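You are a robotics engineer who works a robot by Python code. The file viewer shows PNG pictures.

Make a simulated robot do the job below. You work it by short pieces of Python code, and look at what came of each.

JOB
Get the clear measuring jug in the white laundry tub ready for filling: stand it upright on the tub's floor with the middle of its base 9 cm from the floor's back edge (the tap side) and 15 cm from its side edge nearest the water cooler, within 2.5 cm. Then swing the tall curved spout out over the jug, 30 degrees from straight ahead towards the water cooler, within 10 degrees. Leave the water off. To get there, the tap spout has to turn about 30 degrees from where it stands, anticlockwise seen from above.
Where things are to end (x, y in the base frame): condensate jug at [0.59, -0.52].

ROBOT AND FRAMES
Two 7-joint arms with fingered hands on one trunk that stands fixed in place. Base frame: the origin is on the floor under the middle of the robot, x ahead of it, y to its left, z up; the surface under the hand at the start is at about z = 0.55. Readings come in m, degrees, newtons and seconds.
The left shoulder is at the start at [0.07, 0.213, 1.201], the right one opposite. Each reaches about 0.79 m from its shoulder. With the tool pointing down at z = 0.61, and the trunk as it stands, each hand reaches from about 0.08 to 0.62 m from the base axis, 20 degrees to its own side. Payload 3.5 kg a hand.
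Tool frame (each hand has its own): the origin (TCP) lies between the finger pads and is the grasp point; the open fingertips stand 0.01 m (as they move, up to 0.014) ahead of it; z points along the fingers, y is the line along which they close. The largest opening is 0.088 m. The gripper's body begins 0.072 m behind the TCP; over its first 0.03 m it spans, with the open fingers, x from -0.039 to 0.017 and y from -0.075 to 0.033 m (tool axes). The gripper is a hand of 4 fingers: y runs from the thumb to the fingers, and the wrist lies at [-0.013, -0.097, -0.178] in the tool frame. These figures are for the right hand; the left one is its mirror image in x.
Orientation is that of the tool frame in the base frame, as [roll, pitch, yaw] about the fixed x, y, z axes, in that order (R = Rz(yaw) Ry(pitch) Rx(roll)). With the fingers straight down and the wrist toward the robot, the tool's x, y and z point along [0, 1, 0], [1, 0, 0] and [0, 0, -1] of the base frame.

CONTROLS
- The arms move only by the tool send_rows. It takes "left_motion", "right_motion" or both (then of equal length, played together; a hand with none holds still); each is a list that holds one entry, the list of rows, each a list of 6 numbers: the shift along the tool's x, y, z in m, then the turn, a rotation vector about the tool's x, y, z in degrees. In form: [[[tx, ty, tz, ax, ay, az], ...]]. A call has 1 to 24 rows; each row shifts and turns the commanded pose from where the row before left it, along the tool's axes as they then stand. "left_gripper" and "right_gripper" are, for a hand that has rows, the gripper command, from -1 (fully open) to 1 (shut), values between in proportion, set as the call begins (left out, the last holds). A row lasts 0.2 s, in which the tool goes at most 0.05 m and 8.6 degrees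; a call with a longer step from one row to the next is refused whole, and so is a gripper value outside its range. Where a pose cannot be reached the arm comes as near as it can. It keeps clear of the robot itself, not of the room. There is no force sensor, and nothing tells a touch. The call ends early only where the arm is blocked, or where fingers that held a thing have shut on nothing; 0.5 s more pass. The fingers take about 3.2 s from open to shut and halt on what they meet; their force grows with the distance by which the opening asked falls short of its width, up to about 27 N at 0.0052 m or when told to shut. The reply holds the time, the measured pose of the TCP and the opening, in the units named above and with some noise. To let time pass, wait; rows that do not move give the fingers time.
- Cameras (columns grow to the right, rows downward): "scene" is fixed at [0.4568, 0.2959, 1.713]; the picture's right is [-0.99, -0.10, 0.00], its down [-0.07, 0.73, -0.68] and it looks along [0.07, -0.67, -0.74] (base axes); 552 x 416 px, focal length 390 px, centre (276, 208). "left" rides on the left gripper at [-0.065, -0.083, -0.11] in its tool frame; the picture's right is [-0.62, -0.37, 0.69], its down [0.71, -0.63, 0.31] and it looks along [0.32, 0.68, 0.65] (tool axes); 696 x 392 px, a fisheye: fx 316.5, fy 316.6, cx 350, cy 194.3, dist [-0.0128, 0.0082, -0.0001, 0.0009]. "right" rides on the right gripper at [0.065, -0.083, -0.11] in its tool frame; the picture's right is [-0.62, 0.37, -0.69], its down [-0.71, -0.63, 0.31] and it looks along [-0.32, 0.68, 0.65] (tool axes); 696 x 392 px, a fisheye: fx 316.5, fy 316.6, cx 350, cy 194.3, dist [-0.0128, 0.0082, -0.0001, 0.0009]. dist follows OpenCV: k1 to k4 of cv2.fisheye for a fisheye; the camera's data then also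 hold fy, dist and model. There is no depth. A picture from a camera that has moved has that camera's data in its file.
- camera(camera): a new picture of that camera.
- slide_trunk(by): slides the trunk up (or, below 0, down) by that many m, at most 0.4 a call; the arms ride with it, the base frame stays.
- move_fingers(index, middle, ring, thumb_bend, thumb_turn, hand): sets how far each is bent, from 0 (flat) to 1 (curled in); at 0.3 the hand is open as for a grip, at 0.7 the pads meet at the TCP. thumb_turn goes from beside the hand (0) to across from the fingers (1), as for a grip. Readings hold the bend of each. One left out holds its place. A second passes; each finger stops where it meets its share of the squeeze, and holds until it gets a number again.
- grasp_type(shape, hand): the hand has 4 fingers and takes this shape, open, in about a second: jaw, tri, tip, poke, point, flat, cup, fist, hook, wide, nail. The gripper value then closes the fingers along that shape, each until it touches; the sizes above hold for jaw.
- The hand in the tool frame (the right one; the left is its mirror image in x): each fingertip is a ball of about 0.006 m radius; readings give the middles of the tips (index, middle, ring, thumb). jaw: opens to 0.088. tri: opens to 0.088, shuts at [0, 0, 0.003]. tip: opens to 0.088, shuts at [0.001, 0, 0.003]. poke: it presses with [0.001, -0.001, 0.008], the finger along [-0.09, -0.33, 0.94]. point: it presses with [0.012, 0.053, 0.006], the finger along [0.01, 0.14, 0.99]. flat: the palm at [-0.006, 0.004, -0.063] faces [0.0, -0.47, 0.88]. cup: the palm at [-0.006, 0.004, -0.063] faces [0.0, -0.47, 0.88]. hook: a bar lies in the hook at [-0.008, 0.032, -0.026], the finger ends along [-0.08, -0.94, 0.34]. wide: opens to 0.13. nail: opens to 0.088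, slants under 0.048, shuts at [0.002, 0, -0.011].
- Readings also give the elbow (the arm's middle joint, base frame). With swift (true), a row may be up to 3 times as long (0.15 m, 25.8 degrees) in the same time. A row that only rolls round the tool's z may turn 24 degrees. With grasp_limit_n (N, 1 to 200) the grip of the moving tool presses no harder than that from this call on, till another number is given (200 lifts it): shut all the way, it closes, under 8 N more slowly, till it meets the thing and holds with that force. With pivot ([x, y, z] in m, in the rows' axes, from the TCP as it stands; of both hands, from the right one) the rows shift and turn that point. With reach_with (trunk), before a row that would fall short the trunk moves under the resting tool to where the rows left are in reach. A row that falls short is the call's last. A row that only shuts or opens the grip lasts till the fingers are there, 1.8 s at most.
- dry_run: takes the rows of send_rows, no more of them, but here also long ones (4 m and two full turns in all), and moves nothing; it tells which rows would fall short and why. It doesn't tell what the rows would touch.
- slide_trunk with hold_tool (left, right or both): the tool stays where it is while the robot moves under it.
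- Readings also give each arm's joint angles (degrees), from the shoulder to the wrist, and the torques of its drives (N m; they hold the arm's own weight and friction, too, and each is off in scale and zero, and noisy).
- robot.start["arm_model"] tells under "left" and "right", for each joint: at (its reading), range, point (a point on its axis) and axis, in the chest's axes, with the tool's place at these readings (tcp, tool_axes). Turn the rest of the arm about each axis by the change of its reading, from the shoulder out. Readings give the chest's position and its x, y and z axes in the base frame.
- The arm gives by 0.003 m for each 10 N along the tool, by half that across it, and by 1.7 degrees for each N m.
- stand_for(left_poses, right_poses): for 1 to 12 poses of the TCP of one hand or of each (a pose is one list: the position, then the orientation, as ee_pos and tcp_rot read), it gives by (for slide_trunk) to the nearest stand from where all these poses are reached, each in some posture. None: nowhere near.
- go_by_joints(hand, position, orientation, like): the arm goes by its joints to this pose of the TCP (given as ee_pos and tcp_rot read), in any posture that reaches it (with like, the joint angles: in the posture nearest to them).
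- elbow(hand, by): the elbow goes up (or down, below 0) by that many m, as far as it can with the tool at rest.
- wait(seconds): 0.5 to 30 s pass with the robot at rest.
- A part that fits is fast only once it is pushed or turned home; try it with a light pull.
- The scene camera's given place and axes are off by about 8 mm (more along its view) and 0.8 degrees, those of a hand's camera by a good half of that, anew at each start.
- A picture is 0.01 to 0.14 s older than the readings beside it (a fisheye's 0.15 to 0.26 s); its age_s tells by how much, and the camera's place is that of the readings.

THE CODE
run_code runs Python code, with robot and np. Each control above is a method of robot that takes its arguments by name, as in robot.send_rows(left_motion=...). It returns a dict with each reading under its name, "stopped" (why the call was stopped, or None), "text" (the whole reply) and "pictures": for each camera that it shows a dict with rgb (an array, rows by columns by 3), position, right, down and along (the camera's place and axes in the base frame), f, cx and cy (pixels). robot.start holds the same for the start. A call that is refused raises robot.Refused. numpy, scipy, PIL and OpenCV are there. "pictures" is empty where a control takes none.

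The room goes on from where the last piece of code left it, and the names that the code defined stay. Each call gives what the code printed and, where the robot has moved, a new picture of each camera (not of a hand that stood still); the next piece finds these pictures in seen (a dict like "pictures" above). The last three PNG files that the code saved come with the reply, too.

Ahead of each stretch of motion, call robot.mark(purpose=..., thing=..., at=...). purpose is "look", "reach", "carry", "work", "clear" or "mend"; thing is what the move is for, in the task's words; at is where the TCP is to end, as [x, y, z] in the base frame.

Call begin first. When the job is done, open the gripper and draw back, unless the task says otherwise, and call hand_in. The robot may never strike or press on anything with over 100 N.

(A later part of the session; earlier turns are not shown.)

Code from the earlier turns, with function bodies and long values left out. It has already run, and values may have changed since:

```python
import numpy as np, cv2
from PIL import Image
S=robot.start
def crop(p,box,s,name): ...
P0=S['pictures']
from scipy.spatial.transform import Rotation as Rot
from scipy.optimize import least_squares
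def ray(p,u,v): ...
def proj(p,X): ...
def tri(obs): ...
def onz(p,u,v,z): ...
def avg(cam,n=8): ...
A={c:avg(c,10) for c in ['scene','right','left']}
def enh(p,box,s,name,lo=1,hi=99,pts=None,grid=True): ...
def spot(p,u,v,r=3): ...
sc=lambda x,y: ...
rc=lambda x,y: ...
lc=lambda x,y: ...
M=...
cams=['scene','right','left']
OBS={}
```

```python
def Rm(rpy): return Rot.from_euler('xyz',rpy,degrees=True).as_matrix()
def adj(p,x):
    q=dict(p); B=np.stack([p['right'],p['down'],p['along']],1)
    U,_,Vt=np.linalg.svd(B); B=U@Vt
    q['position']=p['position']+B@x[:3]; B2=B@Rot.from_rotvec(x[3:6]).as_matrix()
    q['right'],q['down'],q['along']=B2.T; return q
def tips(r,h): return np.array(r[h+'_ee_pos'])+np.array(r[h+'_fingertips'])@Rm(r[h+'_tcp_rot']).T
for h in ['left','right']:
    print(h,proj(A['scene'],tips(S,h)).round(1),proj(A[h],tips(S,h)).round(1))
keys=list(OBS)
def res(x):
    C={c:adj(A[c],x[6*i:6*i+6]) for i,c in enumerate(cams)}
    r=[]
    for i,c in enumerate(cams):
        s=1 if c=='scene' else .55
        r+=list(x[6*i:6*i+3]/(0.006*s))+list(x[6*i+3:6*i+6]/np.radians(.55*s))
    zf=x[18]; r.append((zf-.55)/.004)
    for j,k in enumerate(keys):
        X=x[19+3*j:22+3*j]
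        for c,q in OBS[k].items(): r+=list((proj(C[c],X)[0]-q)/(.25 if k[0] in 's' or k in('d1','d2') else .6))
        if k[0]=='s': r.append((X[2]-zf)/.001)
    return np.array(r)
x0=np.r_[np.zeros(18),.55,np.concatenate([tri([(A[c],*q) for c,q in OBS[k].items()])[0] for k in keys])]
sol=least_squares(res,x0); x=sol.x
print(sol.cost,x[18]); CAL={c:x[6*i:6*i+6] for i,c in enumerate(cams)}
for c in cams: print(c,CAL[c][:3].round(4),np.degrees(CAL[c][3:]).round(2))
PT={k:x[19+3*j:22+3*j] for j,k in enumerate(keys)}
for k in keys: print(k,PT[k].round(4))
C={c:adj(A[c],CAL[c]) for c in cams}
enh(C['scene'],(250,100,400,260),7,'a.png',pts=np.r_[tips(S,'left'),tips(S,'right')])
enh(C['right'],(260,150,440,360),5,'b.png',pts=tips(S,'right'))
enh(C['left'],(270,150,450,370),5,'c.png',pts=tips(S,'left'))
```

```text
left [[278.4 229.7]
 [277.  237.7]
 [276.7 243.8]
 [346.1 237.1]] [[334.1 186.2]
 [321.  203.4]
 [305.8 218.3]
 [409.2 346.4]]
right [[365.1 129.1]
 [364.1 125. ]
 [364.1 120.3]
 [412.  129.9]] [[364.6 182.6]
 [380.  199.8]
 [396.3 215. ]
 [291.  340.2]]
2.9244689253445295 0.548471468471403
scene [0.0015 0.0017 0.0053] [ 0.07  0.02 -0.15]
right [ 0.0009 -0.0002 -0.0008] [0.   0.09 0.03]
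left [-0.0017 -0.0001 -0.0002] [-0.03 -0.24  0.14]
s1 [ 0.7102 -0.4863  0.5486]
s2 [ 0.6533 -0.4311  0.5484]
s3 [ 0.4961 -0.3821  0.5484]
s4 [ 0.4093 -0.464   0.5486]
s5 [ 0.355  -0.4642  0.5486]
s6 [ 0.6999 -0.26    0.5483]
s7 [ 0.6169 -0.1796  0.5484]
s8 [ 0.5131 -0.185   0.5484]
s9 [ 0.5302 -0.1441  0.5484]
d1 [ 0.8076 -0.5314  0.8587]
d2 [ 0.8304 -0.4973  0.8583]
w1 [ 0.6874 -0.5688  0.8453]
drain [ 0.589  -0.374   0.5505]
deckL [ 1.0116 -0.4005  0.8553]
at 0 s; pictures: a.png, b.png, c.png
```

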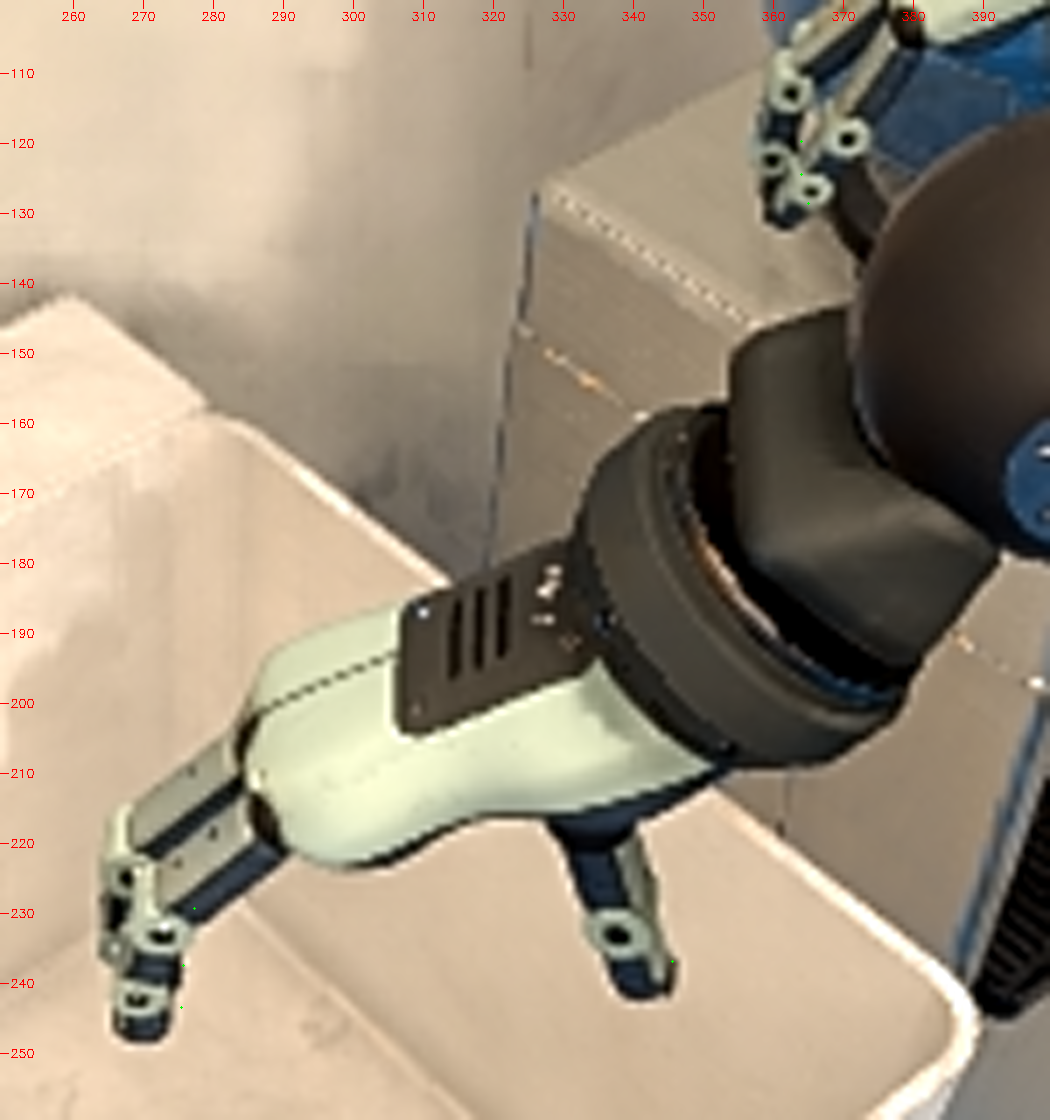

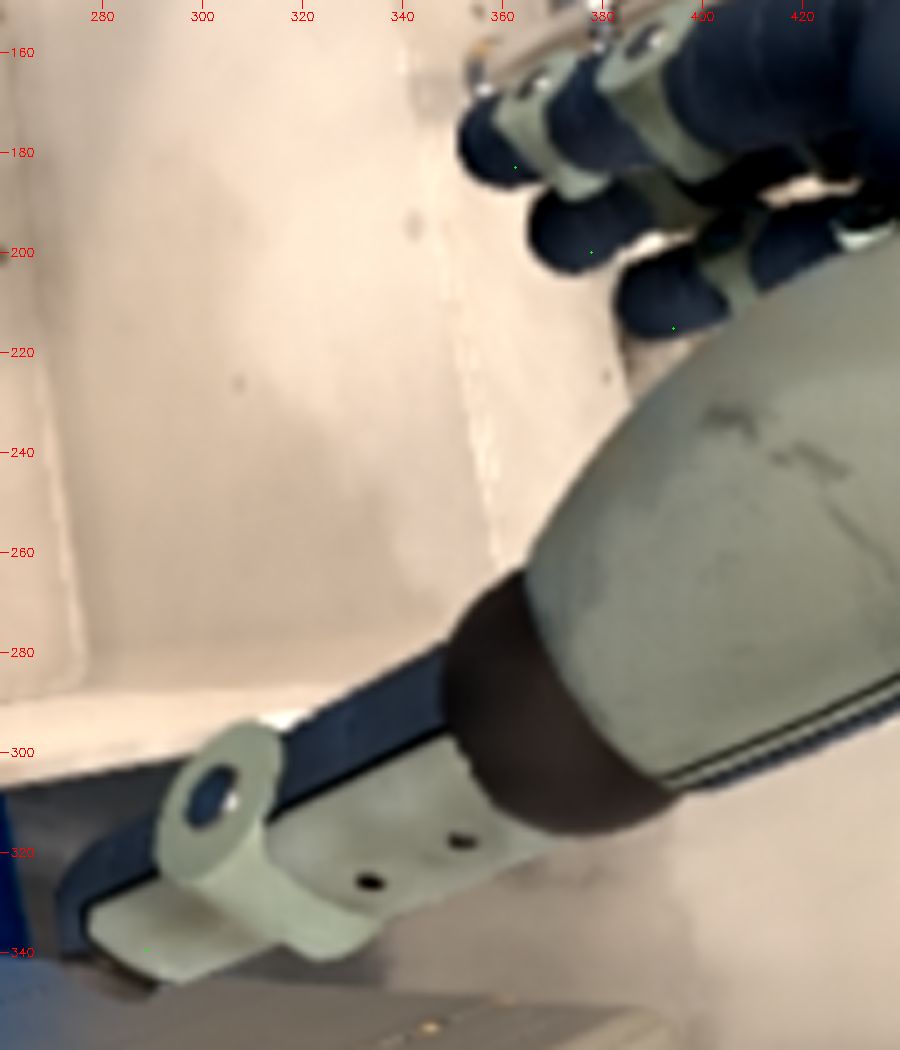

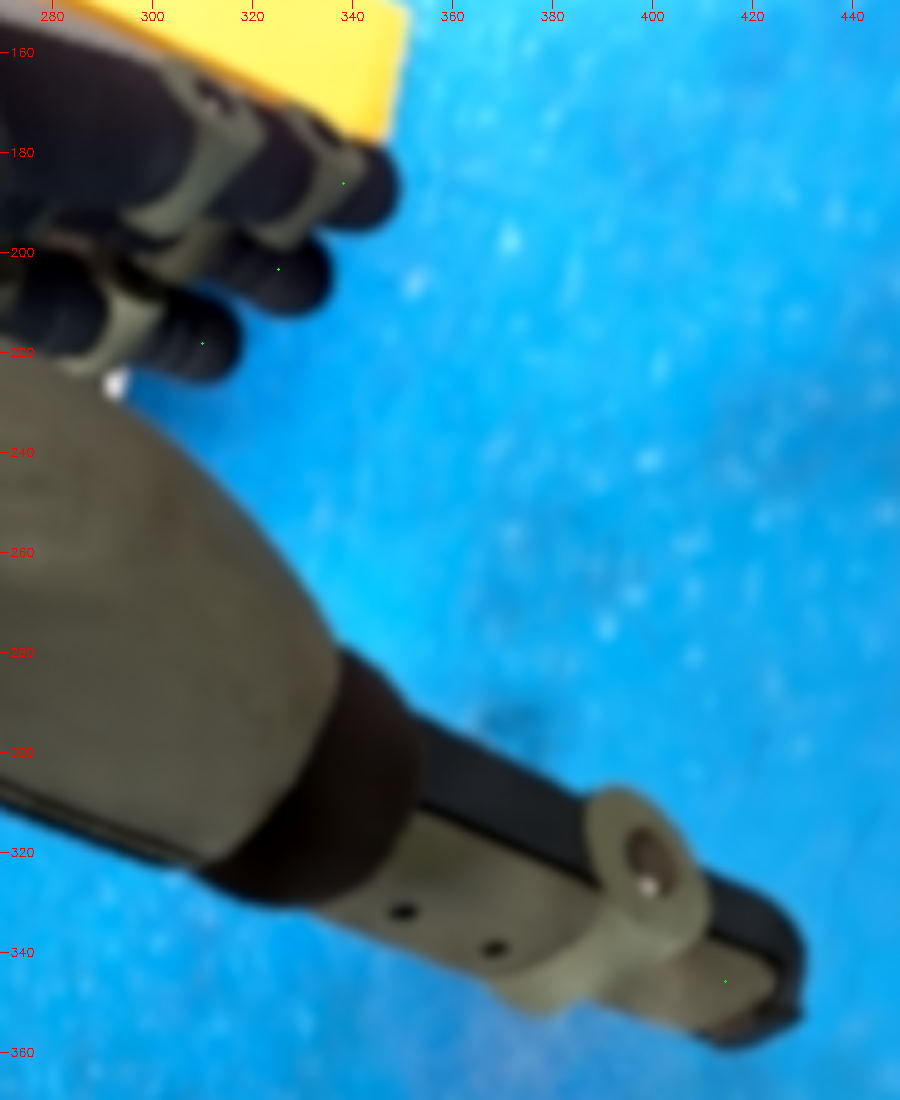

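```python
TL,TR=tips(S,'left'),tips(S,'right')
FT=[('scene',TL[2],(269.7,244.3)),('scene',TL[3],(341,238.3)),('scene',TR[0],(362,129)),
('right',TR[0],(361,177.5)),('right',TR[1],(375,194.5)),('right',TR[2],(392.5,207.5)),
('left',TL[0],(339.5,186)),('left',TL[1],(326.5,203.5)),('left',TL[2],(308.5,216.5))]
def res2(x):
    C={c:adj(A[c],x[6*i:6*i+6]) for i,c in enumerate(cams)}
    return np.r_[res(x),np.concatenate([(proj(C[c],X)[0]-q)/(.8 if c=='scene' else 1.5) for c,X,q in FT])]
sol=least_squares(res2,x); x=sol.x
print(sol.cost,x[18],sol.fun[-18:].round(1)); CAL={c:x[6*i:6*i+6] for i,c in enumerate(cams)}
for c in cams: print(c,CAL[c][:3].round(4),np.degrees(CAL[c][3:]).round(2))
PT={k:x[19+3*j:22+3*j] for j,k in enumerate(keys)}
for k in keys: print(k,PT[k].round(4))
C={c:adj(A[c],CAL[c]) for c in cams}; ZF=x[18]; ZD=PT['d1'][2]
s4=lambda x,y:(100+x/4-.5,130+y/4-.5)
print('deck',[onz(C['scene'],*s4(*q),ZD).round(3) for q in [(42,352),(640,49),(720,113),(112,452)]])
print('rim outer front',[onz(C['scene'],*s4(*q),ZD).round(3) for q in [(545,962),(860,715),(1145,495)]])
print('rim left',[onz(C['scene'],*s4(*q),ZD).round(3) for q in [(122,475),(285,720),(455,955)]])
print('rim right',[onz(C['scene'],*s4(*q),ZD).round(3) for q in [(760,130),(850,203),(1140,430)]])
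print('floor back',[onz(C['scene'],*s4(*q),ZF).round(3) for q in [(280,658),(480,532),(650,425)]])
print('floor right',[onz(C['scene'],*s4(*q),ZF).round(3) for q in [(740,402),(860,515),(965,612)]])
print('floor back R',[onz(C['right'],*rc(*q),ZF).round(3) for q in [(510,400),(530,600),(558,830)]])
print('floor right R',[onz(C['right'],*rc(*q),ZF).round(3) for q in [(530,864),(330,888),(130,906)]])
print('floor left L',[onz(C['left'],*lc(*q),ZF).round(3) for q in [(355,500),(357,700),(345,1000)]])
print('tip',tri([(C['scene'],227.5,166),(C['right'],367,109.5)]))
print('collar',tri([(C['scene'],196.3,164.5),(C['right'],381,154)]))
print('lever',tri([(C['scene'],170.3,160),(C['right'],395,117)]))
print('base',onz(C['scene'],200,183,ZD))
```

```text
10.012282772695869 0.5491794911500921 [ 1.1  0.2 -0.4 -0.5  0.1  0.3 -0.2 -0.3  0.6 -0.3 -0.2  1.1 -0.9 -0.2
 -0.8 -0.5  1.2  0.7]
scene [0.0101 0.0001 0.0044] [ 0.07 -0.15 -0.13]
right [ 0.002   0.0034 -0.0038] [-0.01  0.02  0.07]
left [-0.002   0.0003 -0.0029] [-0.02 -0.09  0.24]
s1 [ 0.706  -0.488   0.5492]
s2 [ 0.6491 -0.4327  0.5491]
s3 [ 0.4919 -0.3836  0.5492]
s4 [ 0.405  -0.4655  0.5494]
s5 [ 0.3506 -0.4657  0.5493]
s6 [ 0.6958 -0.2614  0.5491]
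s7 [ 0.613  -0.181   0.5491]
s8 [ 0.5092 -0.1863  0.5491]
s9 [ 0.5263 -0.1454  0.549 ]
d1 [ 0.8035 -0.5332  0.8596]
d2 [ 0.8263 -0.4991  0.8592]
w1 [ 0.6833 -0.5706  0.8463]
drain [ 0.5848 -0.3755  0.5514]
deckL [ 1.0081 -0.4027  0.8556]
deck [array([ 1.004, -0.397,  0.86 ]), array([ 0.62 , -0.793,  0.86 ]), array([ 0.542, -0.714,  0.86 ]), array([ 0.92 , -0.314,  0.86 ])]
rim outer front [array([ 0.566, -0.007,  0.86 ]), array([ 0.404, -0.17 ,  0.86 ]), array([ 0.22 , -0.352,  0.86 ])]
rim left [array([ 0.907, -0.296,  0.86 ]), array([ 0.745, -0.131,  0.86 ]), array([ 0.614, -0.005,  0.86 ])]
rim right [array([ 0.507, -0.696,  0.86 ]), array([ 0.429, -0.615,  0.86 ]), array([ 0.219, -0.408,  0.86 ])]
floor back [array([ 0.874, -0.34 ,  0.549]), array([ 0.733, -0.483,  0.549]), array([ 0.597, -0.621,  0.549])]
floor right [array([ 0.515, -0.658,  0.549]), array([ 0.395, -0.538,  0.549]), array([ 0.302, -0.446,  0.549])]
floor back R [array([ 0.883, -0.342,  0.549]), array([ 0.726, -0.502,  0.549]), array([ 0.563, -0.661,  0.549])]
floor right R [array([ 0.517, -0.656,  0.549]), array([ 0.376, -0.519,  0.549]), array([ 0.253, -0.4  ,  0.549])]
floor left L [array([ 0.874, -0.316,  0.549]), array([ 0.762, -0.2  ,  0.549]), array([ 0.614, -0.052,  0.549])]
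tip (array([ 0.64602479, -0.43108848,  1.05878705]), [array([0.1, 0.4]), array([ 0.7, -0. ])])
collar (array([ 0.77630769, -0.56050288,  0.93752581]), [array([0.3, 0.9]), array([ 1.2, -0. ])])
lever (array([ 0.83187017, -0.51424973,  0.9923039 ]), [array([0. , 0.2]), array([ 0.2, -0. ])])
base [ 0.77857968 -0.56583368  0.85962754]
at 0 s; pictures: none, as the robot has not moved
```

```python
fa=lambda x,y:(190+x/12-.5,310+y/12-.5)
fb=lambda x,y:(130+x/12-.5,70+y/12-.5)
fc=lambda x,y:(485+x/12-.5,170+y/12-.5)
rim={'scene':[fa(*q) for q in [(186,425),(208,352),(305,265),(410,236),(485,245),(560,300),(600,380)]],
'right':[fb(*q) for q in [(440,200),(520,180),(600,195),(668,240),(730,320),(755,400),(475,572),(400,525),(340,450)]],
'left':[fc(*q) for q in [(208,520),(225,420),(297,293),(325,262),(420,228),(520,230),(240,620)]]}
base={'scene':[fa(*q) for q in [(292,565),(350,495),(450,463),(520,472)]],
'right':[fb(*q) for q in [(240,660),(290,735),(400,805),(500,795)]],
'left':[fc(*q) for q in [(748,600),(725,700),(650,775),(560,800)]]}
def rj(x):
    r=[]
    for c,qs in rim.items():
        for q in qs: r.append(np.linalg.norm(onz(C[c],*q,x[2])[:2]-x[:2])-x[3])
    for c,qs in base.items():
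        for q in qs: r.append(np.linalg.norm(onz(C[c],*q,ZF+.004)[:2]-x[:2])-x[4]+(0.002 if c=='scene' else 0))
    return np.array(r)*1000
sj=least_squares(rj,[.62,-.13,.66,.045,.04]); print(sj.x.round(4),sj.fun.round(1)); J=sj.x
def circ(c,r,z,n=60):
    t=np.linspace(0,2*np.pi,n); return np.stack([c[0]+r*np.cos(t),c[1]+r*np.sin(t),np.full(n,z)],1)
jp=np.r_[circ(J,J[3],J[2]),circ(J,J[4],ZF)]
print('handle top',tri([(C['scene'],*fa(245,255)),(C['right'],*fb(805,455)),(C['left'],*fc(455,185))]))
print('handle outer',onz(C['right'],*fb(875,470),J[2]-.015),onz(C['scene'],*fa(210,210),J[2]-.015))
print('lip',onz(C['right'],*fb(275,345),J[2]),onz(C['left'],*fc(400,770),J[2]))
enh(C['scene'],(190,310,270,385),12,'a.png',8,85,pts=jp)
enh(C['right'],(130,70,220,150),12,'b.png',pts=jp)
enh(C['left'],(485,170,570,250),12,'c.png',pts=jp)
O=PT['drain'].copy(); O[2]=0
ang=np.radians(45.3); Lx=np.array([np.cos(ang),np.sin(ang),0]); Bx=np.array([np.sin(ang),-np.cos(ang),0]); Zx=np.array([0,0,1.])
def tub(X): X=np.asarray(X)-O; return np.stack([X@Bx,X@Lx,X@Zx],-1)
print('jug in tub',tub(J[:3]))
# spout centre line
ga=lambda x,y:(100+x/6-.5,80+y/6-.5); gb=lambda x,y:(310+x/6-.5,55+y/6-.5)
sp={'scene':[ga(*q) for q in [(578,490),(545,340),(514,190),(514,125),(550,90),(610,112),(680,205),(735,320),(762,440),(768,515)]],
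'right':[gb(*q) for q in [(345,326),(450,260),(600,188),(780,155),(900,165),(985,225),(985,305),(900,385),(750,460)]]}
def spl(x,n=200):
    ax,ay,a,R,zc=x; d=np.array([np.cos(a),np.sin(a),0]); o=np.array([ax,ay,0])
    t=np.linspace(0,np.pi,n)
    return np.r_[[o+Zx*z for z in np.linspace(.93,zc,n)],[o+d*R*(1-np.cos(u))+Zx*(zc+R*np.sin(u)) for u in t],[o+d*2*R+Zx*z for z in np.linspace(zc,1.05,n)]]
def rs(x):
    r=[]
    for c,qs in sp.items():
        pp=proj(C[c],spl(x,800))
        for q in qs: r.append(np.min(np.linalg.norm(pp-q,axis=1)))
    return r
ss=least_squares(rs,[.777,-.562,np.radians(135),.092,1.12],diff_step=1e-3); SP=ss.x; print(SP.round(4),np.degrees(SP[2]),np.round(ss.fun,1))
```

```text
[ 0.6408 -0.1353  0.6648  0.0492  0.0435] [-1.   0.3 -0.6 -0.3  0.5 -0.5 -1.  -0.6  1.3  1.4 -0.4 -1.4 -0.7  0.5
 -0.   0.3  0.1 -1.6 -0.1  1.5  0.6  1.2  0.4 -0.3  0.2 -0.3  0.8 -0.4
 -3.6 -1.3 -0.   1.   2.3  1.4  0.3]
handle top (array([ 0.68623308, -0.17959507,  0.6539098 ]), [array([0.2, 0.2]), array([-0.2,  0.1]), array([-0.2, -0.6])])
handle outer [ 0.70147055 -0.19094661  0.64979439] [ 0.6987297  -0.19215975  0.64979439]
lip [ 0.59664356 -0.09573422  0.66479439] [ 0.6022347  -0.09028172  0.66479439]
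jug in tub [-0.12913586  0.21011374  0.66479439]
[ 0.7804 -0.5695  2.3434  0.0975  1.1101] 134.26744589533084 [0.3 0.2 0.5 0.4 0.7 0.7 0.3 0.2 0.1 0.6 0.3 0.4 0.2 0.6 0.2 0.1 1.  0.1
 0.5]
at 0 s; pictures: a.png, b.png, c.png
```

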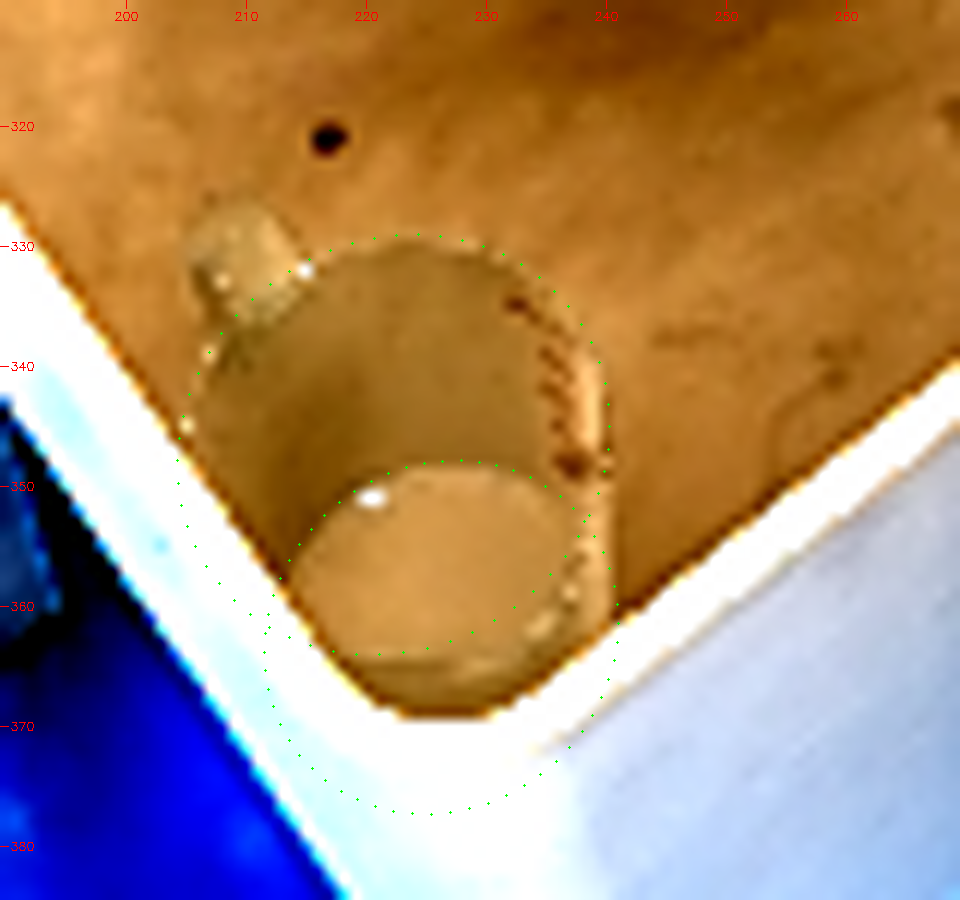

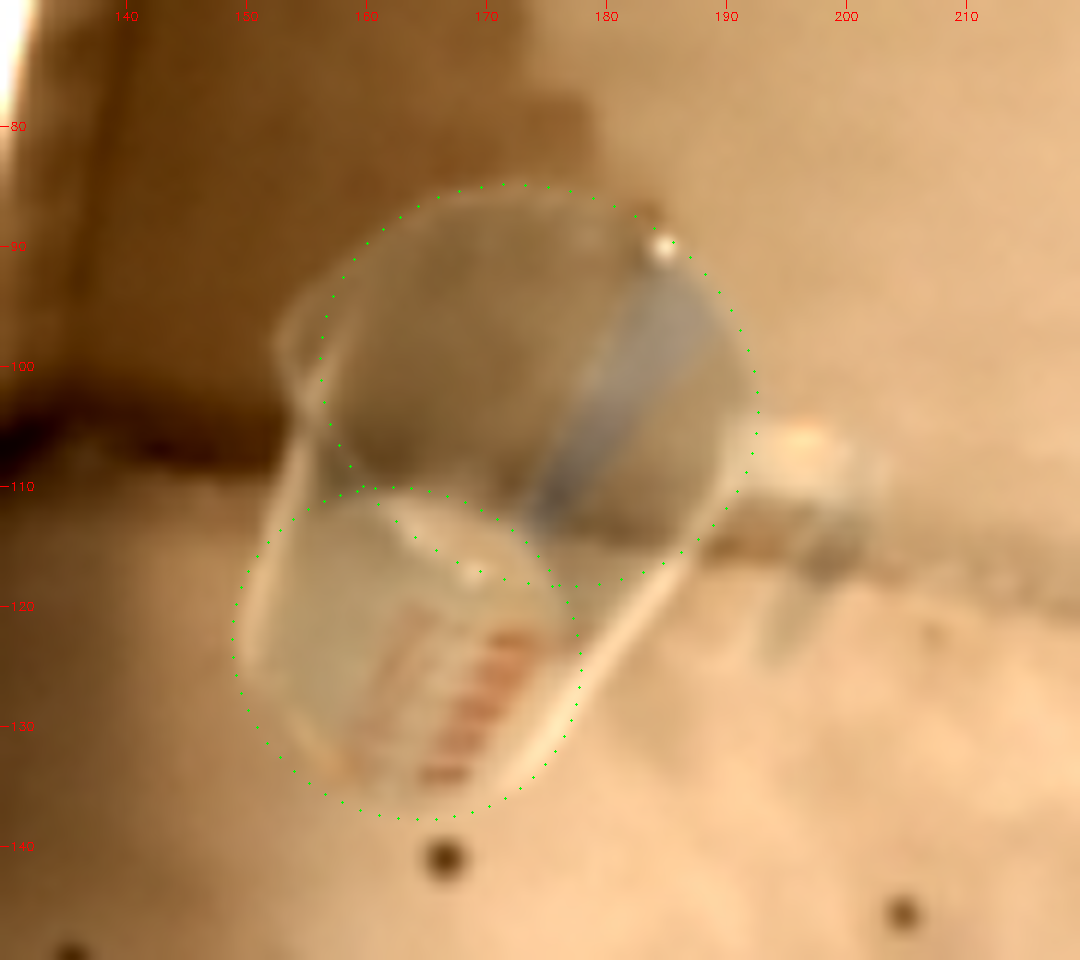

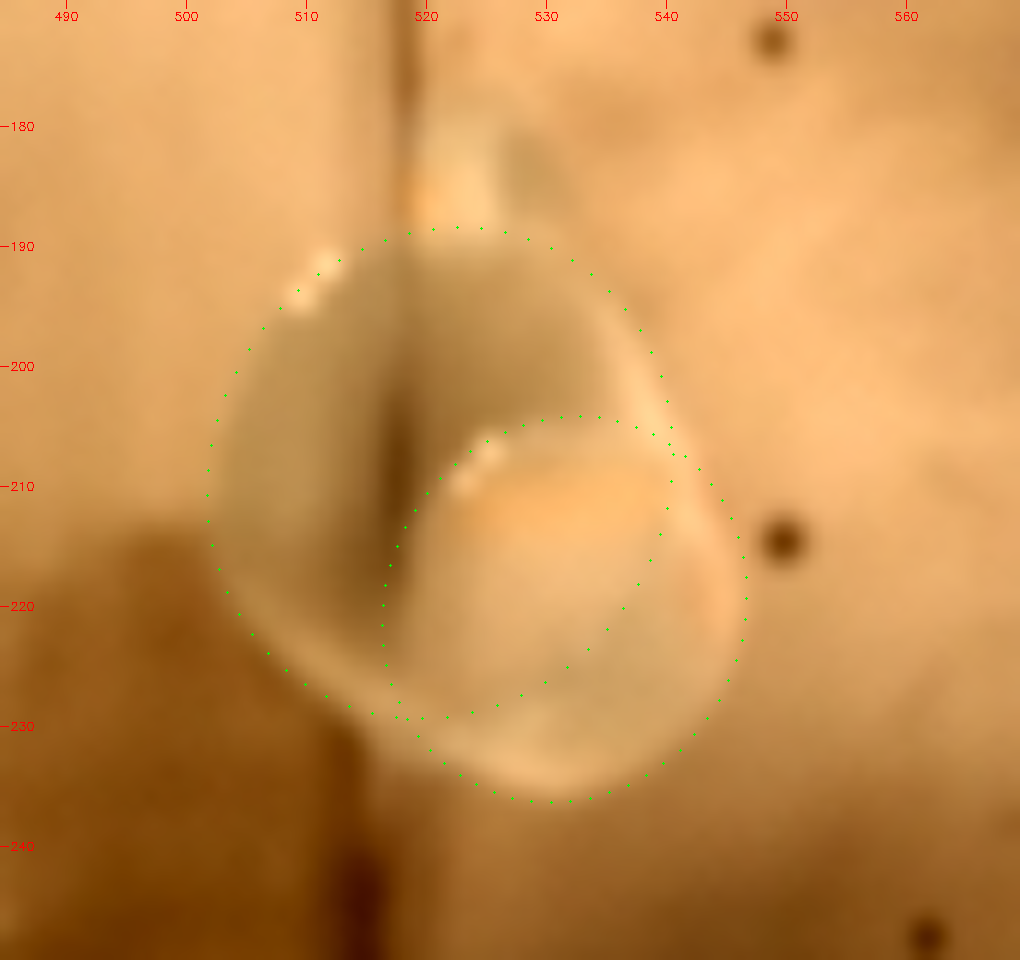

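```python
AM=S['arm_model']
def fk(h,q,chest=None):
    m=AM[h]; R=np.eye(3); t=np.zeros(3); pts=[]
    for i in range(7):
        p=np.array(m['point'][i]); a=np.array(m['axis'][i]); a=a/np.linalg.norm(a)
        pts.append(R@p+t)
        Ri=Rot.from_rotvec(a*np.radians(q[i]-m['at'][i])).as_matrix()
        t=t+R@(p-Ri@p); R=R@Ri
    T=R@np.array(m['tcp'])+t; Rt=R@np.array(m['tool_axes']).T
    c=np.array(S['chest position']) if chest is None else np.array(chest); CA=np.array(S['chest axes']).T
    return c+CA@T,CA@Rt,c+np.array(pts)@CA.T
print(fk('right',S['right_joint angles']))
print(fk('right',[0,0,0,0,0,0,0]))
def Rdown(az,tilt=0):
    # tool y has azimuth az; tilt about tool x
    a=np.radians(az); y=np.array([np.cos(a),np.sin(a),0]); z=-Zx; return np.stack([np.cross(y,z),y,z],1)@Rot.from_euler('x',tilt,degrees=True).as_matrix()
def rpy(R): return Rot.from_matrix(R).as_euler('xyz',degrees=True)
def pose(p,R): return [float(v) for v in np.r_[p,rpy(R)]]
TG=np.array([.587,-.518,0]); JC=np.array([J[0],J[1],0])
def gp(c,az,z): return c-0.047*Rdown(az)[:,1]+Zx*z
for a1,a2 in [(45,-45),(45,-20),(35,-25),(55,-20)]:
    r=robot.stand_for(right_poses=[pose(gp(JC,a1,.645),Rdown(a1)),pose(gp(TG,a2,.645),Rdown(a2))]); print(a1,a2,r['text'])
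enh(C['scene'],(300,0,552,416),3,'a.png')
enh(C['right'],(0,180,460,392),3,'b.png')
```

```text
(array([ 0.28611034, -0.40856732,  1.21631623]), array([[-8.75939556e-04,  1.00000482e+00,  7.50814672e-05],
       [ 1.00000175e+00,  8.69168857e-04, -9.08120710e-04],
       [-9.07603996e-04,  7.47095068e-05, -1.00000692e+00]]), array([[ 0.06985846, -0.14457348,  1.20140528],
       [ 0.0698854 , -0.21207348,  1.20132428],
       [ 0.09038794, -0.19610616,  1.28598183],
       [ 0.13970358, -0.18718406,  1.48846084],
       [ 0.12542766, -0.39961973,  1.42065346],
       [ 0.18926365, -0.4211617 ,  1.39415071],
       [ 0.22235297, -0.42111034,  1.35026691]]))
(array([ 0.04005203, -0.19946343,  0.41207864]), array([[-4.50395977e-04,  7.98540915e-01, -6.01950634e-01],
       [ 1.00000243e+00,  4.47608771e-04, -1.45943368e-04],
       [ 1.56030992e-04, -6.01949783e-01, -7.98541901e-01]]), array([[ 0.06985846, -0.14457348,  1.20140528],
       [ 0.06986676, -0.21207349,  1.20148406],
       [ 0.0698396 , -0.21210079,  1.11292777],
       [ 0.04092884, -0.21208353,  0.90635197],
       [ 0.06980586, -0.21212307,  0.68477387],
       [ 0.06980123, -0.21214861,  0.61237577],
       [ 0.06977141, -0.21208167,  0.55741498]]))
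45 -45 by: -0.3
45 -20 by: -0.3
35 -25 by: -0.3
55 -20 by: -0.3
at 0 s; pictures: scene, a.png, b.png
```

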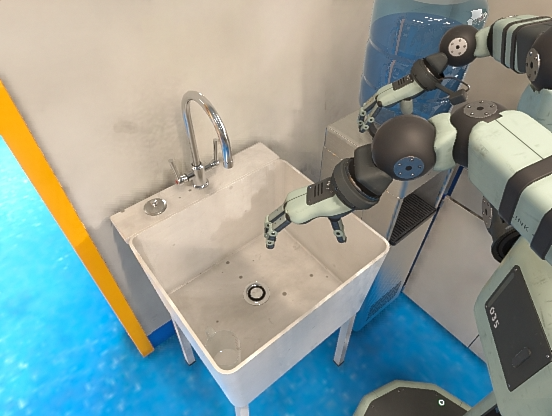

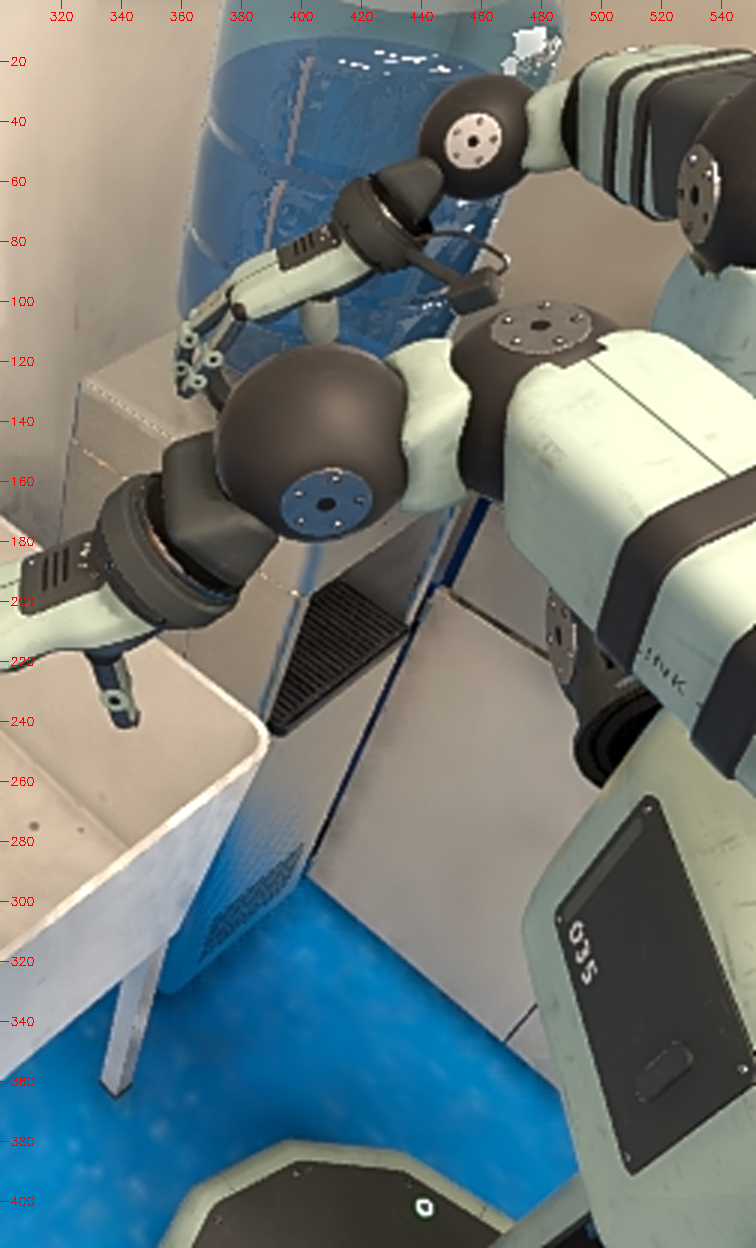

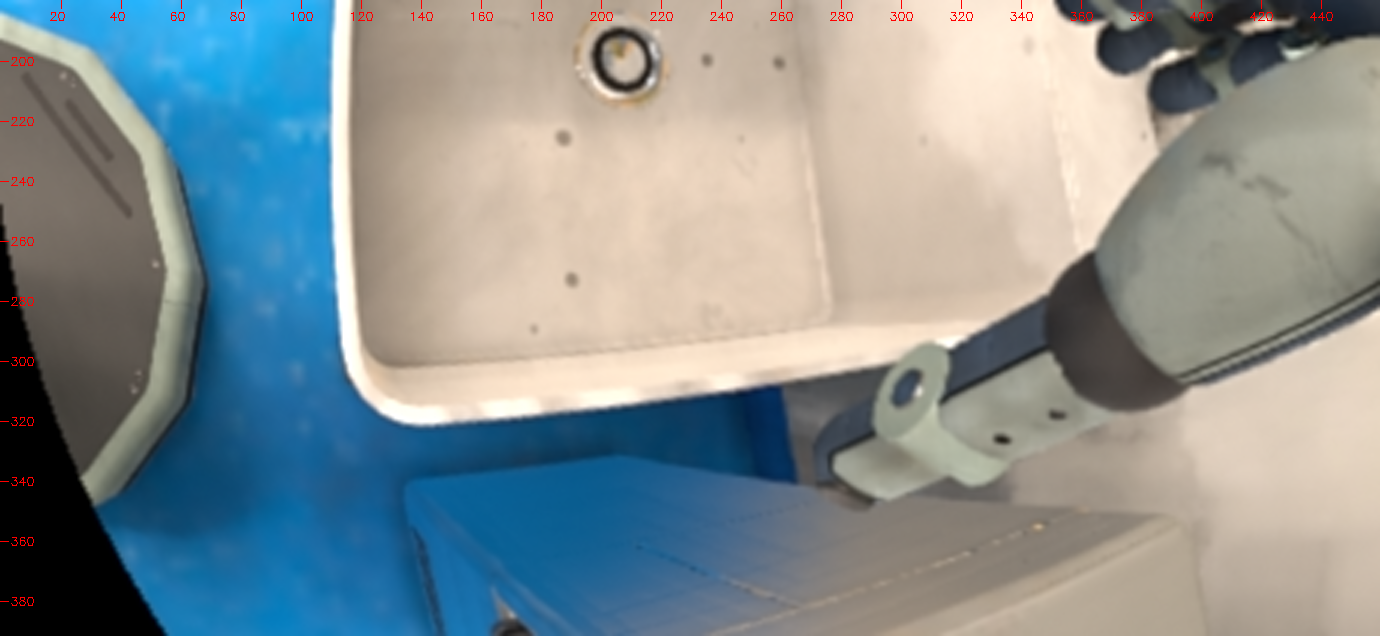

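```python
RG=np.array(AM['right']['range'])
CH0=np.array(S['chest position'])
def swiv(P):
    s,e,w=P[1],P[3],P[5]; u=(w-s)/np.linalg.norm(w-s); up=Zx-u*(u@Zx); up/=np.linalg.norm(up); rt=np.cross(u,up)
    return np.degrees(np.arctan2((e-s)@rt,(e-s)@up))  # 0 up, +90 right
def ik(p,R,q0,chest,sw=None,reg=1e-5):
    def f(q):
        T,Rt,P=fk('right',q,chest)
        r=np.r_[(T-p),0.2*Rot.from_matrix(Rt@R.T).as_rotvec(),reg*(q-q0)]
        if sw is not None: r=np.r_[r,(swiv(P)-sw)*1e-4]
        return r
    s=least_squares(f,np.clip(q0,RG[:,0]+.01,RG[:,1]-.01),bounds=(RG[:,0],RG[:,1]),x_scale=30,max_nfev=60)
    return s.x,np.linalg.norm(s.fun[:6])
def W(b,l,z): return O+Bx*b+Lx*l+Zx*z
# tub surface points
TP=[]
for z in np.linspace(ZF,.86,16):
    f=(z-ZF)/(.86-ZF); b0=-.24-.022*f; b1=.19+.019*f; l1=.25+.023*f
    for t in np.linspace(0,1,45):
        TP+=[W(b0,-l1+2*l1*t,z),W(b1,-l1+2*l1*t,z),W(b0+(b1-b0)*t,l1,z),W(b0+(b1-b0)*t,-l1,z)]
for t in np.linspace(0,1,60): TP+=[W(-.274,-.285+.57*t,.86),W(-.274+.6*t,.286,.86),W(-.274+.6*t,-.284,.86)]
TP=np.array(TP)
from scipy.spatial import cKDTree
KT=cKDTree(TP); KS=cKDTree(spl(SP,60))
def spheres(T,Rt,P):
    out={}
    seg=lambda a,b,n=8:np.linspace(a,b,n)
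    out['upper']=(seg(P[1],P[3]),.055); out['fore']=(seg(P[3],P[4],12),.052); out['wr']=(seg(P[4],P[5],4),.04)
    out['palm']=(seg(P[5],T+Rt@[-.011,-.02,-.08],6),.04)
    out['cam']=(np.array([T+Rt@[.072,-.092,-.12]]),.03)
    return out
def clear(q,chest,K=None):
    K=K or KT
    return {k:round(float(K.query(p)[0].min()-r),3) for k,(p,r) in spheres(*fk('right',q,chest)).items()}
import time; t0=time.time()
for name,p,R in [('pick45',gp(JC,45,.645),Rdown(45)),('place-30',gp(TG,-30,.645),Rdown(-30))]:
  for dz in [-.1,-.14,-.2]:
    ch=CH0+[0,0,dz]; q=np.array([60,30,-90,50,0,0,60.])
    for sw in [90,60,45,30,15,0]:
        q,e=ik(p,R,q,ch,sw); P=fk('right',q,ch)[2]
        print(name,dz,sw,round(swiv(P)),round(e,4),q.round(0),P[3].round(2),clear(q,ch))
print(time.time()-t0)
```

```text
pick45 -0.1 90 85 0.0 [  59.   25.  104.   44.   39.   -3. -127.] [ 0.31 -0.31  0.97] {'upper': 0.053, 'fore': 0.048, 'wr': 0.102, 'palm': 0.08, 'cam': 0.023}
pick45 -0.1 60 61 0.0 [ 71.  26.  68.  50.  19. -13. -99.] [ 0.33 -0.32  1.  ] {'upper': 0.093, 'fore': 0.064, 'wr': 0.09, 'palm': 0.08, 'cam': 0.024}
pick45 -0.1 45 46 0.0 [ 78.  22.  45.  52.   3. -16. -81.] [ 0.34 -0.31  1.02] {'upper': 0.114, 'fore': 0.064, 'wr': 0.086, 'palm': 0.08, 'cam': 0.024}
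pick45 -0.1 30 31 0.0 [ 82.  16.  24.  51. -13. -15. -62.] [ 0.35 -0.28  1.04] {'upper': 0.125, 'fore': 0.065, 'wr': 0.089, 'palm': 0.08, 'cam': 0.024}
pick45 -0.1 15 16 0.0 [ 83.   9.   4.  49. -27. -11. -44.] [ 0.36 -0.26  1.04] {'upper': 0.125, 'fore': 0.066, 'wr': 0.096, 'palm': 0.08, 'cam': 0.024}
pick45 -0.1 0 1 0.0 [ 82.   3. -16.  44. -39.  -3. -27.] [ 0.36 -0.23  1.03] {'upper': 0.116, 'fore': 0.065, 'wr': 0.102, 'palm': 0.08, 'cam': 0.024}
pick45 -0.14 90 85 0.0 [  63.   31.  102.   55.   41.   -1. -120.] [ 0.31 -0.34  0.95] {'upper': 0.041, 'fore': 0.043, 'wr': 0.102, 'palm': 0.08, 'cam': 0.023}
pick45 -0.14 60 61 0.0 [ 78.  30.  66.  60.  21. -11. -96.] [ 0.33 -0.34  0.99] {'upper': 0.089, 'fore': 0.068, 'wr': 0.092, 'palm': 0.08, 'cam': 0.024}
pick45 -0.14 45 46 0.0 [ 86.  26.  44.  62.   6. -14. -79.] [ 0.34 -0.32  1.02] {'upper': 0.112, 'fore': 0.069, 'wr': 0.089, 'palm': 0.08, 'cam': 0.024}
pick45 -0.14 30 31 0.0 [ 91.  19.  24.  61. -10. -13. -63.] [ 0.35 -0.3   1.04] {'upper': 0.126, 'fore': 0.069, 'wr': 0.09, 'palm': 0.08, 'cam': 0.024}
pick45 -0.14 15 16 0.0 [ 92.  11.   5.  59. -25. -10. -47.] [ 0.36 -0.27  1.04] {'upper': 0.131, 'fore': 0.07, 'wr': 0.096, 'palm': 0.08, 'cam': 0.024}
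pick45 -0.14 0 1 0.0 [ 91.   3. -12.  56. -37.  -4. -32.] [ 0.36 -0.23  1.04] {'upper': 0.125, 'fore': 0.068, 'wr': 0.102, 'palm': 0.08, 'cam': 0.024}
pick45 -0.2 90 86 0.0 [  70.   35.  101.   65.   47.    1. -113.] [ 0.31 -0.36  0.92] {'upper': 0.017, 'fore': 0.03, 'wr': 0.102, 'palm': 0.08, 'cam': 0.023}
pick45 -0.2 60 61 0.0 [ 87.  34.  64.  70.  26. -10. -92.] [ 0.33 -0.36  0.98] {'upper': 0.067, 'fore': 0.068, 'wr': 0.094, 'palm': 0.08, 'cam': 0.024}
pick45 -0.2 45 46 0.0 [ 96.  29.  42.  71.  10. -13. -77.] [ 0.34 -0.34  1.01] {'upper': 0.092, 'fore': 0.07, 'wr': 0.09, 'palm': 0.08, 'cam': 0.024}
pick45 -0.2 30 31 0.0 [102.  21.  23.  71.  -7. -13. -63.] [ 0.35 -0.31  1.03] {'upper': 0.109, 'fore': 0.069, 'wr': 0.09, 'palm': 0.08, 'cam': 0.024}
pick45 -0.2 15 16 0.0 [104.  12.   6.  70. -23. -11. -48.] [ 0.36 -0.27  1.04] {'upper': 0.118, 'fore': 0.069, 'wr': 0.095, 'palm': 0.08, 'cam': 0.024}
pick45 -0.2 0 1 0.0 [103.   3. -11.  68. -37.  -6. -35.] [ 0.36 -0.23  1.04] {'upper': 0.119, 'fore': 0.067, 'wr': 0.102, 'palm': 0.08, 'cam': 0.024}
place-30 -0.1 90 85 0.0 [ 41.  55. 122.  59.  29.  27. -82.] [ 0.21 -0.44  0.97] {'upper': 0.056, 'fore': 0.013, 'wr': 0.046, 'palm': 0.082, 'cam': 0.17}
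place-30 -0.1 60 61 0.0 [ 62.  56.  82.  59.  24.  19. -60.] [ 0.23 -0.44  1.01] {'upper': 0.095, 'fore': 0.036, 'wr': 0.06, 'palm': 0.082, 'cam': 0.17}
place-30 -0.1 45 46 0.0 [ 75.  53.  56.  60.  19.  14. -45.] [ 0.26 -0.43  1.03] {'upper': 0.119, 'fore': 0.049, 'wr': 0.067, 'palm': 0.082, 'cam': 0.17}
place-30 -0.1 30 31 0.0 [ 83.  47.  35.  61.  13.  11. -31.] [ 0.28 -0.42  1.05] {'upper': 0.14, 'fore': 0.058, 'wr': 0.072, 'palm': 0.082, 'cam': 0.17}
place-30 -0.1 15 15 0.0 [ 88.  40.  16.  62.   6.  10. -17.] [ 0.3  -0.4   1.07] {'upper': 0.158, 'fore': 0.064, 'wr': 0.076, 'palm': 0.082, 'cam': 0.17}
place-30 -0.1 0 0 0.0 [89. 33.  0. 62. -2.  9. -2.] [ 0.32 -0.37  1.07] {'upper': 0.161, 'fore': 0.067, 'wr': 0.079, 'palm': 0.082, 'cam': 0.17}
place-30 -0.14 90 85 0.0 [ 44.  59. 122.  66.  35.  29. -77.] [ 0.2  -0.45  0.95] {'upper': 0.044, 'fore': 0.003, 'wr': 0.045, 'palm': 0.082, 'cam': 0.17}
place-30 -0.14 60 61 0.0 [ 70.  61.  77.  67.  29.  20. -56.] [ 0.23 -0.46  1.  ] {'upper': 0.086, 'fore': 0.031, 'wr': 0.06, 'palm': 0.082, 'cam': 0.17}
place-30 -0.14 45 46 0.0 [ 85.  56.  50.  68.  23.  15. -43.] [ 0.25 -0.45  1.03] {'upper': 0.113, 'fore': 0.046, 'wr': 0.068, 'palm': 0.082, 'cam': 0.17}
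place-30 -0.14 30 31 0.0 [ 94.  49.  28.  69.  15.  12. -29.] [ 0.27 -0.43  1.05] {'upper': 0.136, 'fore': 0.057, 'wr': 0.073, 'palm': 0.082, 'cam': 0.17}
place-30 -0.14 15 15 0.0 [ 98.  41.  10.  70.   7.  10. -16.] [ 0.3  -0.4   1.07] {'upper': 0.149, 'fore': 0.064, 'wr': 0.076, 'palm': 0.082, 'cam': 0.17}
place-30 -0.14 0 0 0.0 [99. 32. -5. 70. -2. 10. -2.] [ 0.32 -0.37  1.07] {'upper': 0.153, 'fore': 0.067, 'wr': 0.079, 'palm': 0.082, 'cam': 0.17}
place-30 -0.2 90 82 0.0001 [ 55.  65. 115.  74.  45.  29. -68.] [ 0.2  -0.47  0.93] {'upper': 0.032, 'fore': -0.007, 'wr': 0.048, 'palm': 0.081, 'cam': 0.17}
place-30 -0.2 60 62 0.0 [ 85.  65.  69.  76.  36.  20. -52.] [ 0.22 -0.47  0.98] {'upper': 0.07, 'fore': 0.022, 'wr': 0.062, 'palm': 0.082, 'cam': 0.17}
place-30 -0.2 45 46 0.0 [102.  59.  40.  77.  28.  15. -39.] [ 0.24 -0.45  1.01] {'upper': 0.095, 'fore': 0.041, 'wr': 0.069, 'palm': 0.082, 'cam': 0.17}
place-30 -0.2 30 30 0.0 [110.  50.  19.  78.  19.  11. -27.] [ 0.26 -0.43  1.04] {'upper': 0.114, 'fore': 0.055, 'wr': 0.073, 'palm': 0.082, 'cam': 0.17}
place-30 -0.2 15 15 0.0 [112.  41.   3.  79.   9.   9. -15.] [ 0.29 -0.4   1.06] {'upper': 0.124, 'fore': 0.063, 'wr': 0.076, 'palm': 0.082, 'cam': 0.17}
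place-30 -0.2 0 0 0.0 [111.  31. -11.  79.  -2.   8.  -2.] [ 0.31 -0.37  1.07] {'upper': 0.129, 'fore': 0.066, 'wr': 0.078, 'palm': 0.082, 'cam': 0.17}
1.3027067184448242
at 0 s; pictures: none, as the robot has not moved
```

```python
X,e=tri([(C['scene'],326.5,126),(C['right'],391,351)]); print('cooler corner',X.round(3),tub(X).round(3),e)
from scipy.spatial.transform import Slerp
from math import comb
ST=dict(S)
def upd(r):
    for k,v in r.items():
        if k not in('pictures',): ST[k]=v
    q=np.array(ST['right_joint angles']); ch=ST['chest position']
    print('stopped',r.get('stopped'),'t',ST['time'],'pos',ST['right_ee_pos'],'rot',ST['right_tcp_rot'],'open',ST['right_opening'])
    print(' q',q,'tq',ST['right_joint torques'],'elbow',ST['right_elbow'],'chest',ch,'sw',round(swiv(fk('right',q,ch)[2])),clear(q,ch))
    return r
def cur(): return np.array(ST['right_ee_pos']),Rm(ST['right_tcp_rot'])
def bez(ctrl,t):
    n=len(ctrl)-1; return sum(comb(n,i)*np.outer(t**i*(1-t)**(n-i),c) for i,c in enumerate(ctrl))
def path(ctrl,R0,R1,n,r0=0,r1=1,ease=.6):
    tt=np.linspace(0,1,400); pp=bez([np.array(c,float) for c in ctrl],tt); s=np.r_[0,np.cumsum(np.linalg.norm(np.diff(pp,axis=0),axis=1))]; s/=s[-1]
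    u=np.arange(1,n+1)/n; u=(1-ease)*u+ease*(1-np.cos(np.pi*u))/2
    sl=Slerp([0,1],Rot.from_matrix([R0,R1]))
    return [(np.array([np.interp(v,s,pp[:,k]) for k in range(3)]),sl(np.clip((v-r0)/(r1-r0),0,1)).as_matrix()) for v in u]
def rows(poses,start=None):
    p,R=start or cur(); out=[]
    for p2,R2 in poses:
        out.append([float(v) for v in np.r_[R.T@(p2-p),np.degrees(Rot.from_matrix(R.T@R2).as_rotvec())]]); p,R=p2,R2
    return [out]
def sim(poses,every=2,K=None,sw=None):
    q=np.array(ST['right_joint angles']); ch=ST['chest position']
    for i,(p,R) in enumerate(poses):
        q,e=ik(p,R,q,ch,sw)
        if i%every==0 or i==len(poses)-1: print(i,p.round(3),round(e,4),q.round(0),round(swiv(fk('right',q,ch)[2])),clear(q,ch,K))
RP=Rdown(55)
def gpose(c,R,z): return c-0.0465*R[:,1]*[1,1,0]+0.004*R[:,0]*[1,1,0]+Zx*z
PG=gpose(JC,RP,.640); print(PG)
robot.mark(purpose='reach',thing='clear measuring jug',at=PG.round(3).tolist())
upd(robot.slide_trunk(by=-0.11))
p,R=cur(); PRE=PG+Zx*.075
ps=path([p,[.46,-.34,1.0],PRE+Zx*.12,PRE],R,RP,18,0,.9)
sim(ps); print(robot.dry_run(right_motion=rows(ps+[(PG,RP)]))['text'])
```

```text
cooler corner [ 0.396 -0.746  0.973] [ 0.126 -0.397  0.973] [array([0.1, 0.7]), array([1.3, 0. ])]
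[ 0.61084983 -0.17111835  0.64      ]
stopped None t 1.9 pos [0.2876, -0.4097, 1.1063] rot [180.0, 0.0, 90.2] open 0.0879
 q [166.4 -10.4 -89.4 125.8 -70.2 -34.7 -31.4] tq [3.93, -2.96, -1.52, -4.32, -0.38, 0.39, 0.01] elbow [0.1384, -0.1899, 1.3789] chest [0.0018, -0.0012, 1.0905] sw -19 {'upper': 0.255, 'fore': 0.403, 'wr': 0.385, 'palm': 0.286, 'cam': 0.337}
0 [ 0.3   -0.405  1.099] 0.0 [165. -10. -87. 126. -70. -33. -32.] -20 {'upper': 0.255, 'fore': 0.396, 'wr': 0.377, 'palm': 0.28, 'cam': 0.329}
2 [ 0.336 -0.387  1.075] 0.0 [160.  -9. -81. 126. -71. -26. -32.] -24 {'upper': 0.255, 'fore': 0.376, 'wr': 0.353, 'palm': 0.262, 'cam': 0.305}
4 [ 0.383 -0.361  1.04 ] 0.0 [154.  -9. -72. 124. -71. -18. -33.] -27 {'upper': 0.255, 'fore': 0.349, 'wr': 0.321, 'palm': 0.241, 'cam': 0.27}
6 [ 0.436 -0.325  0.995] 0.0 [145.  -9. -61. 119. -71.  -9. -33.] -29 {'upper': 0.255, 'fore': 0.318, 'wr': 0.287, 'palm': 0.208, 'cam': 0.226}
8 [ 0.49  -0.285  0.943] 0.0 [136.  -8. -51. 109. -69.  -2. -32.] -29 {'upper': 0.255, 'fore': 0.282, 'wr': 0.246, 'palm': 0.172, 'cam': 0.176}
10 [ 0.538 -0.243  0.886] 0.0 [125.  -8. -43.  96. -66.   1. -30.] -26 {'upper': 0.255, 'fore': 0.243, 'wr': 0.207, 'palm': 0.139, 'cam': 0.126}
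12 [ 0.576 -0.207  0.828] 0.0 [114.  -6. -37.  80. -63.   1. -28.] -22 {'upper': 0.245, 'fore': 0.205, 'wr': 0.173, 'palm': 0.117, 'cam': 0.083}
14 [ 0.6   -0.183  0.774] 0.0 [102.  -3. -33.  62. -60.  -2. -27.] -16 {'upper': 0.21, 'fore': 0.167, 'wr': 0.149, 'palm': 0.102, 'cam': 0.058}
16 [ 0.61  -0.172  0.73 ] 0.0 [ 94.  -1. -30.  52. -57.  -3. -25.] -11 {'upper': 0.172, 'fore': 0.132, 'wr': 0.133, 'palm': 0.084, 'cam': 0.051}
17 [ 0.611 -0.171  0.715] 0.0 [ 91.  -0. -29.  48. -55.  -3. -24.] -9 {'upper': 0.157, 'fore': 0.12, 'wr': 0.129, 'palm': 0.082, 'cam': 0.05}
every row is in reach
right fingertips at the last pose, as now bent (base frame): [[0.635, -0.129, 0.638], [0.647, -0.137, 0.637], [0.658, -0.145, 0.64], [0.582, -0.213, 0.639]]
at 2 s; pictures: scene, right, left
```

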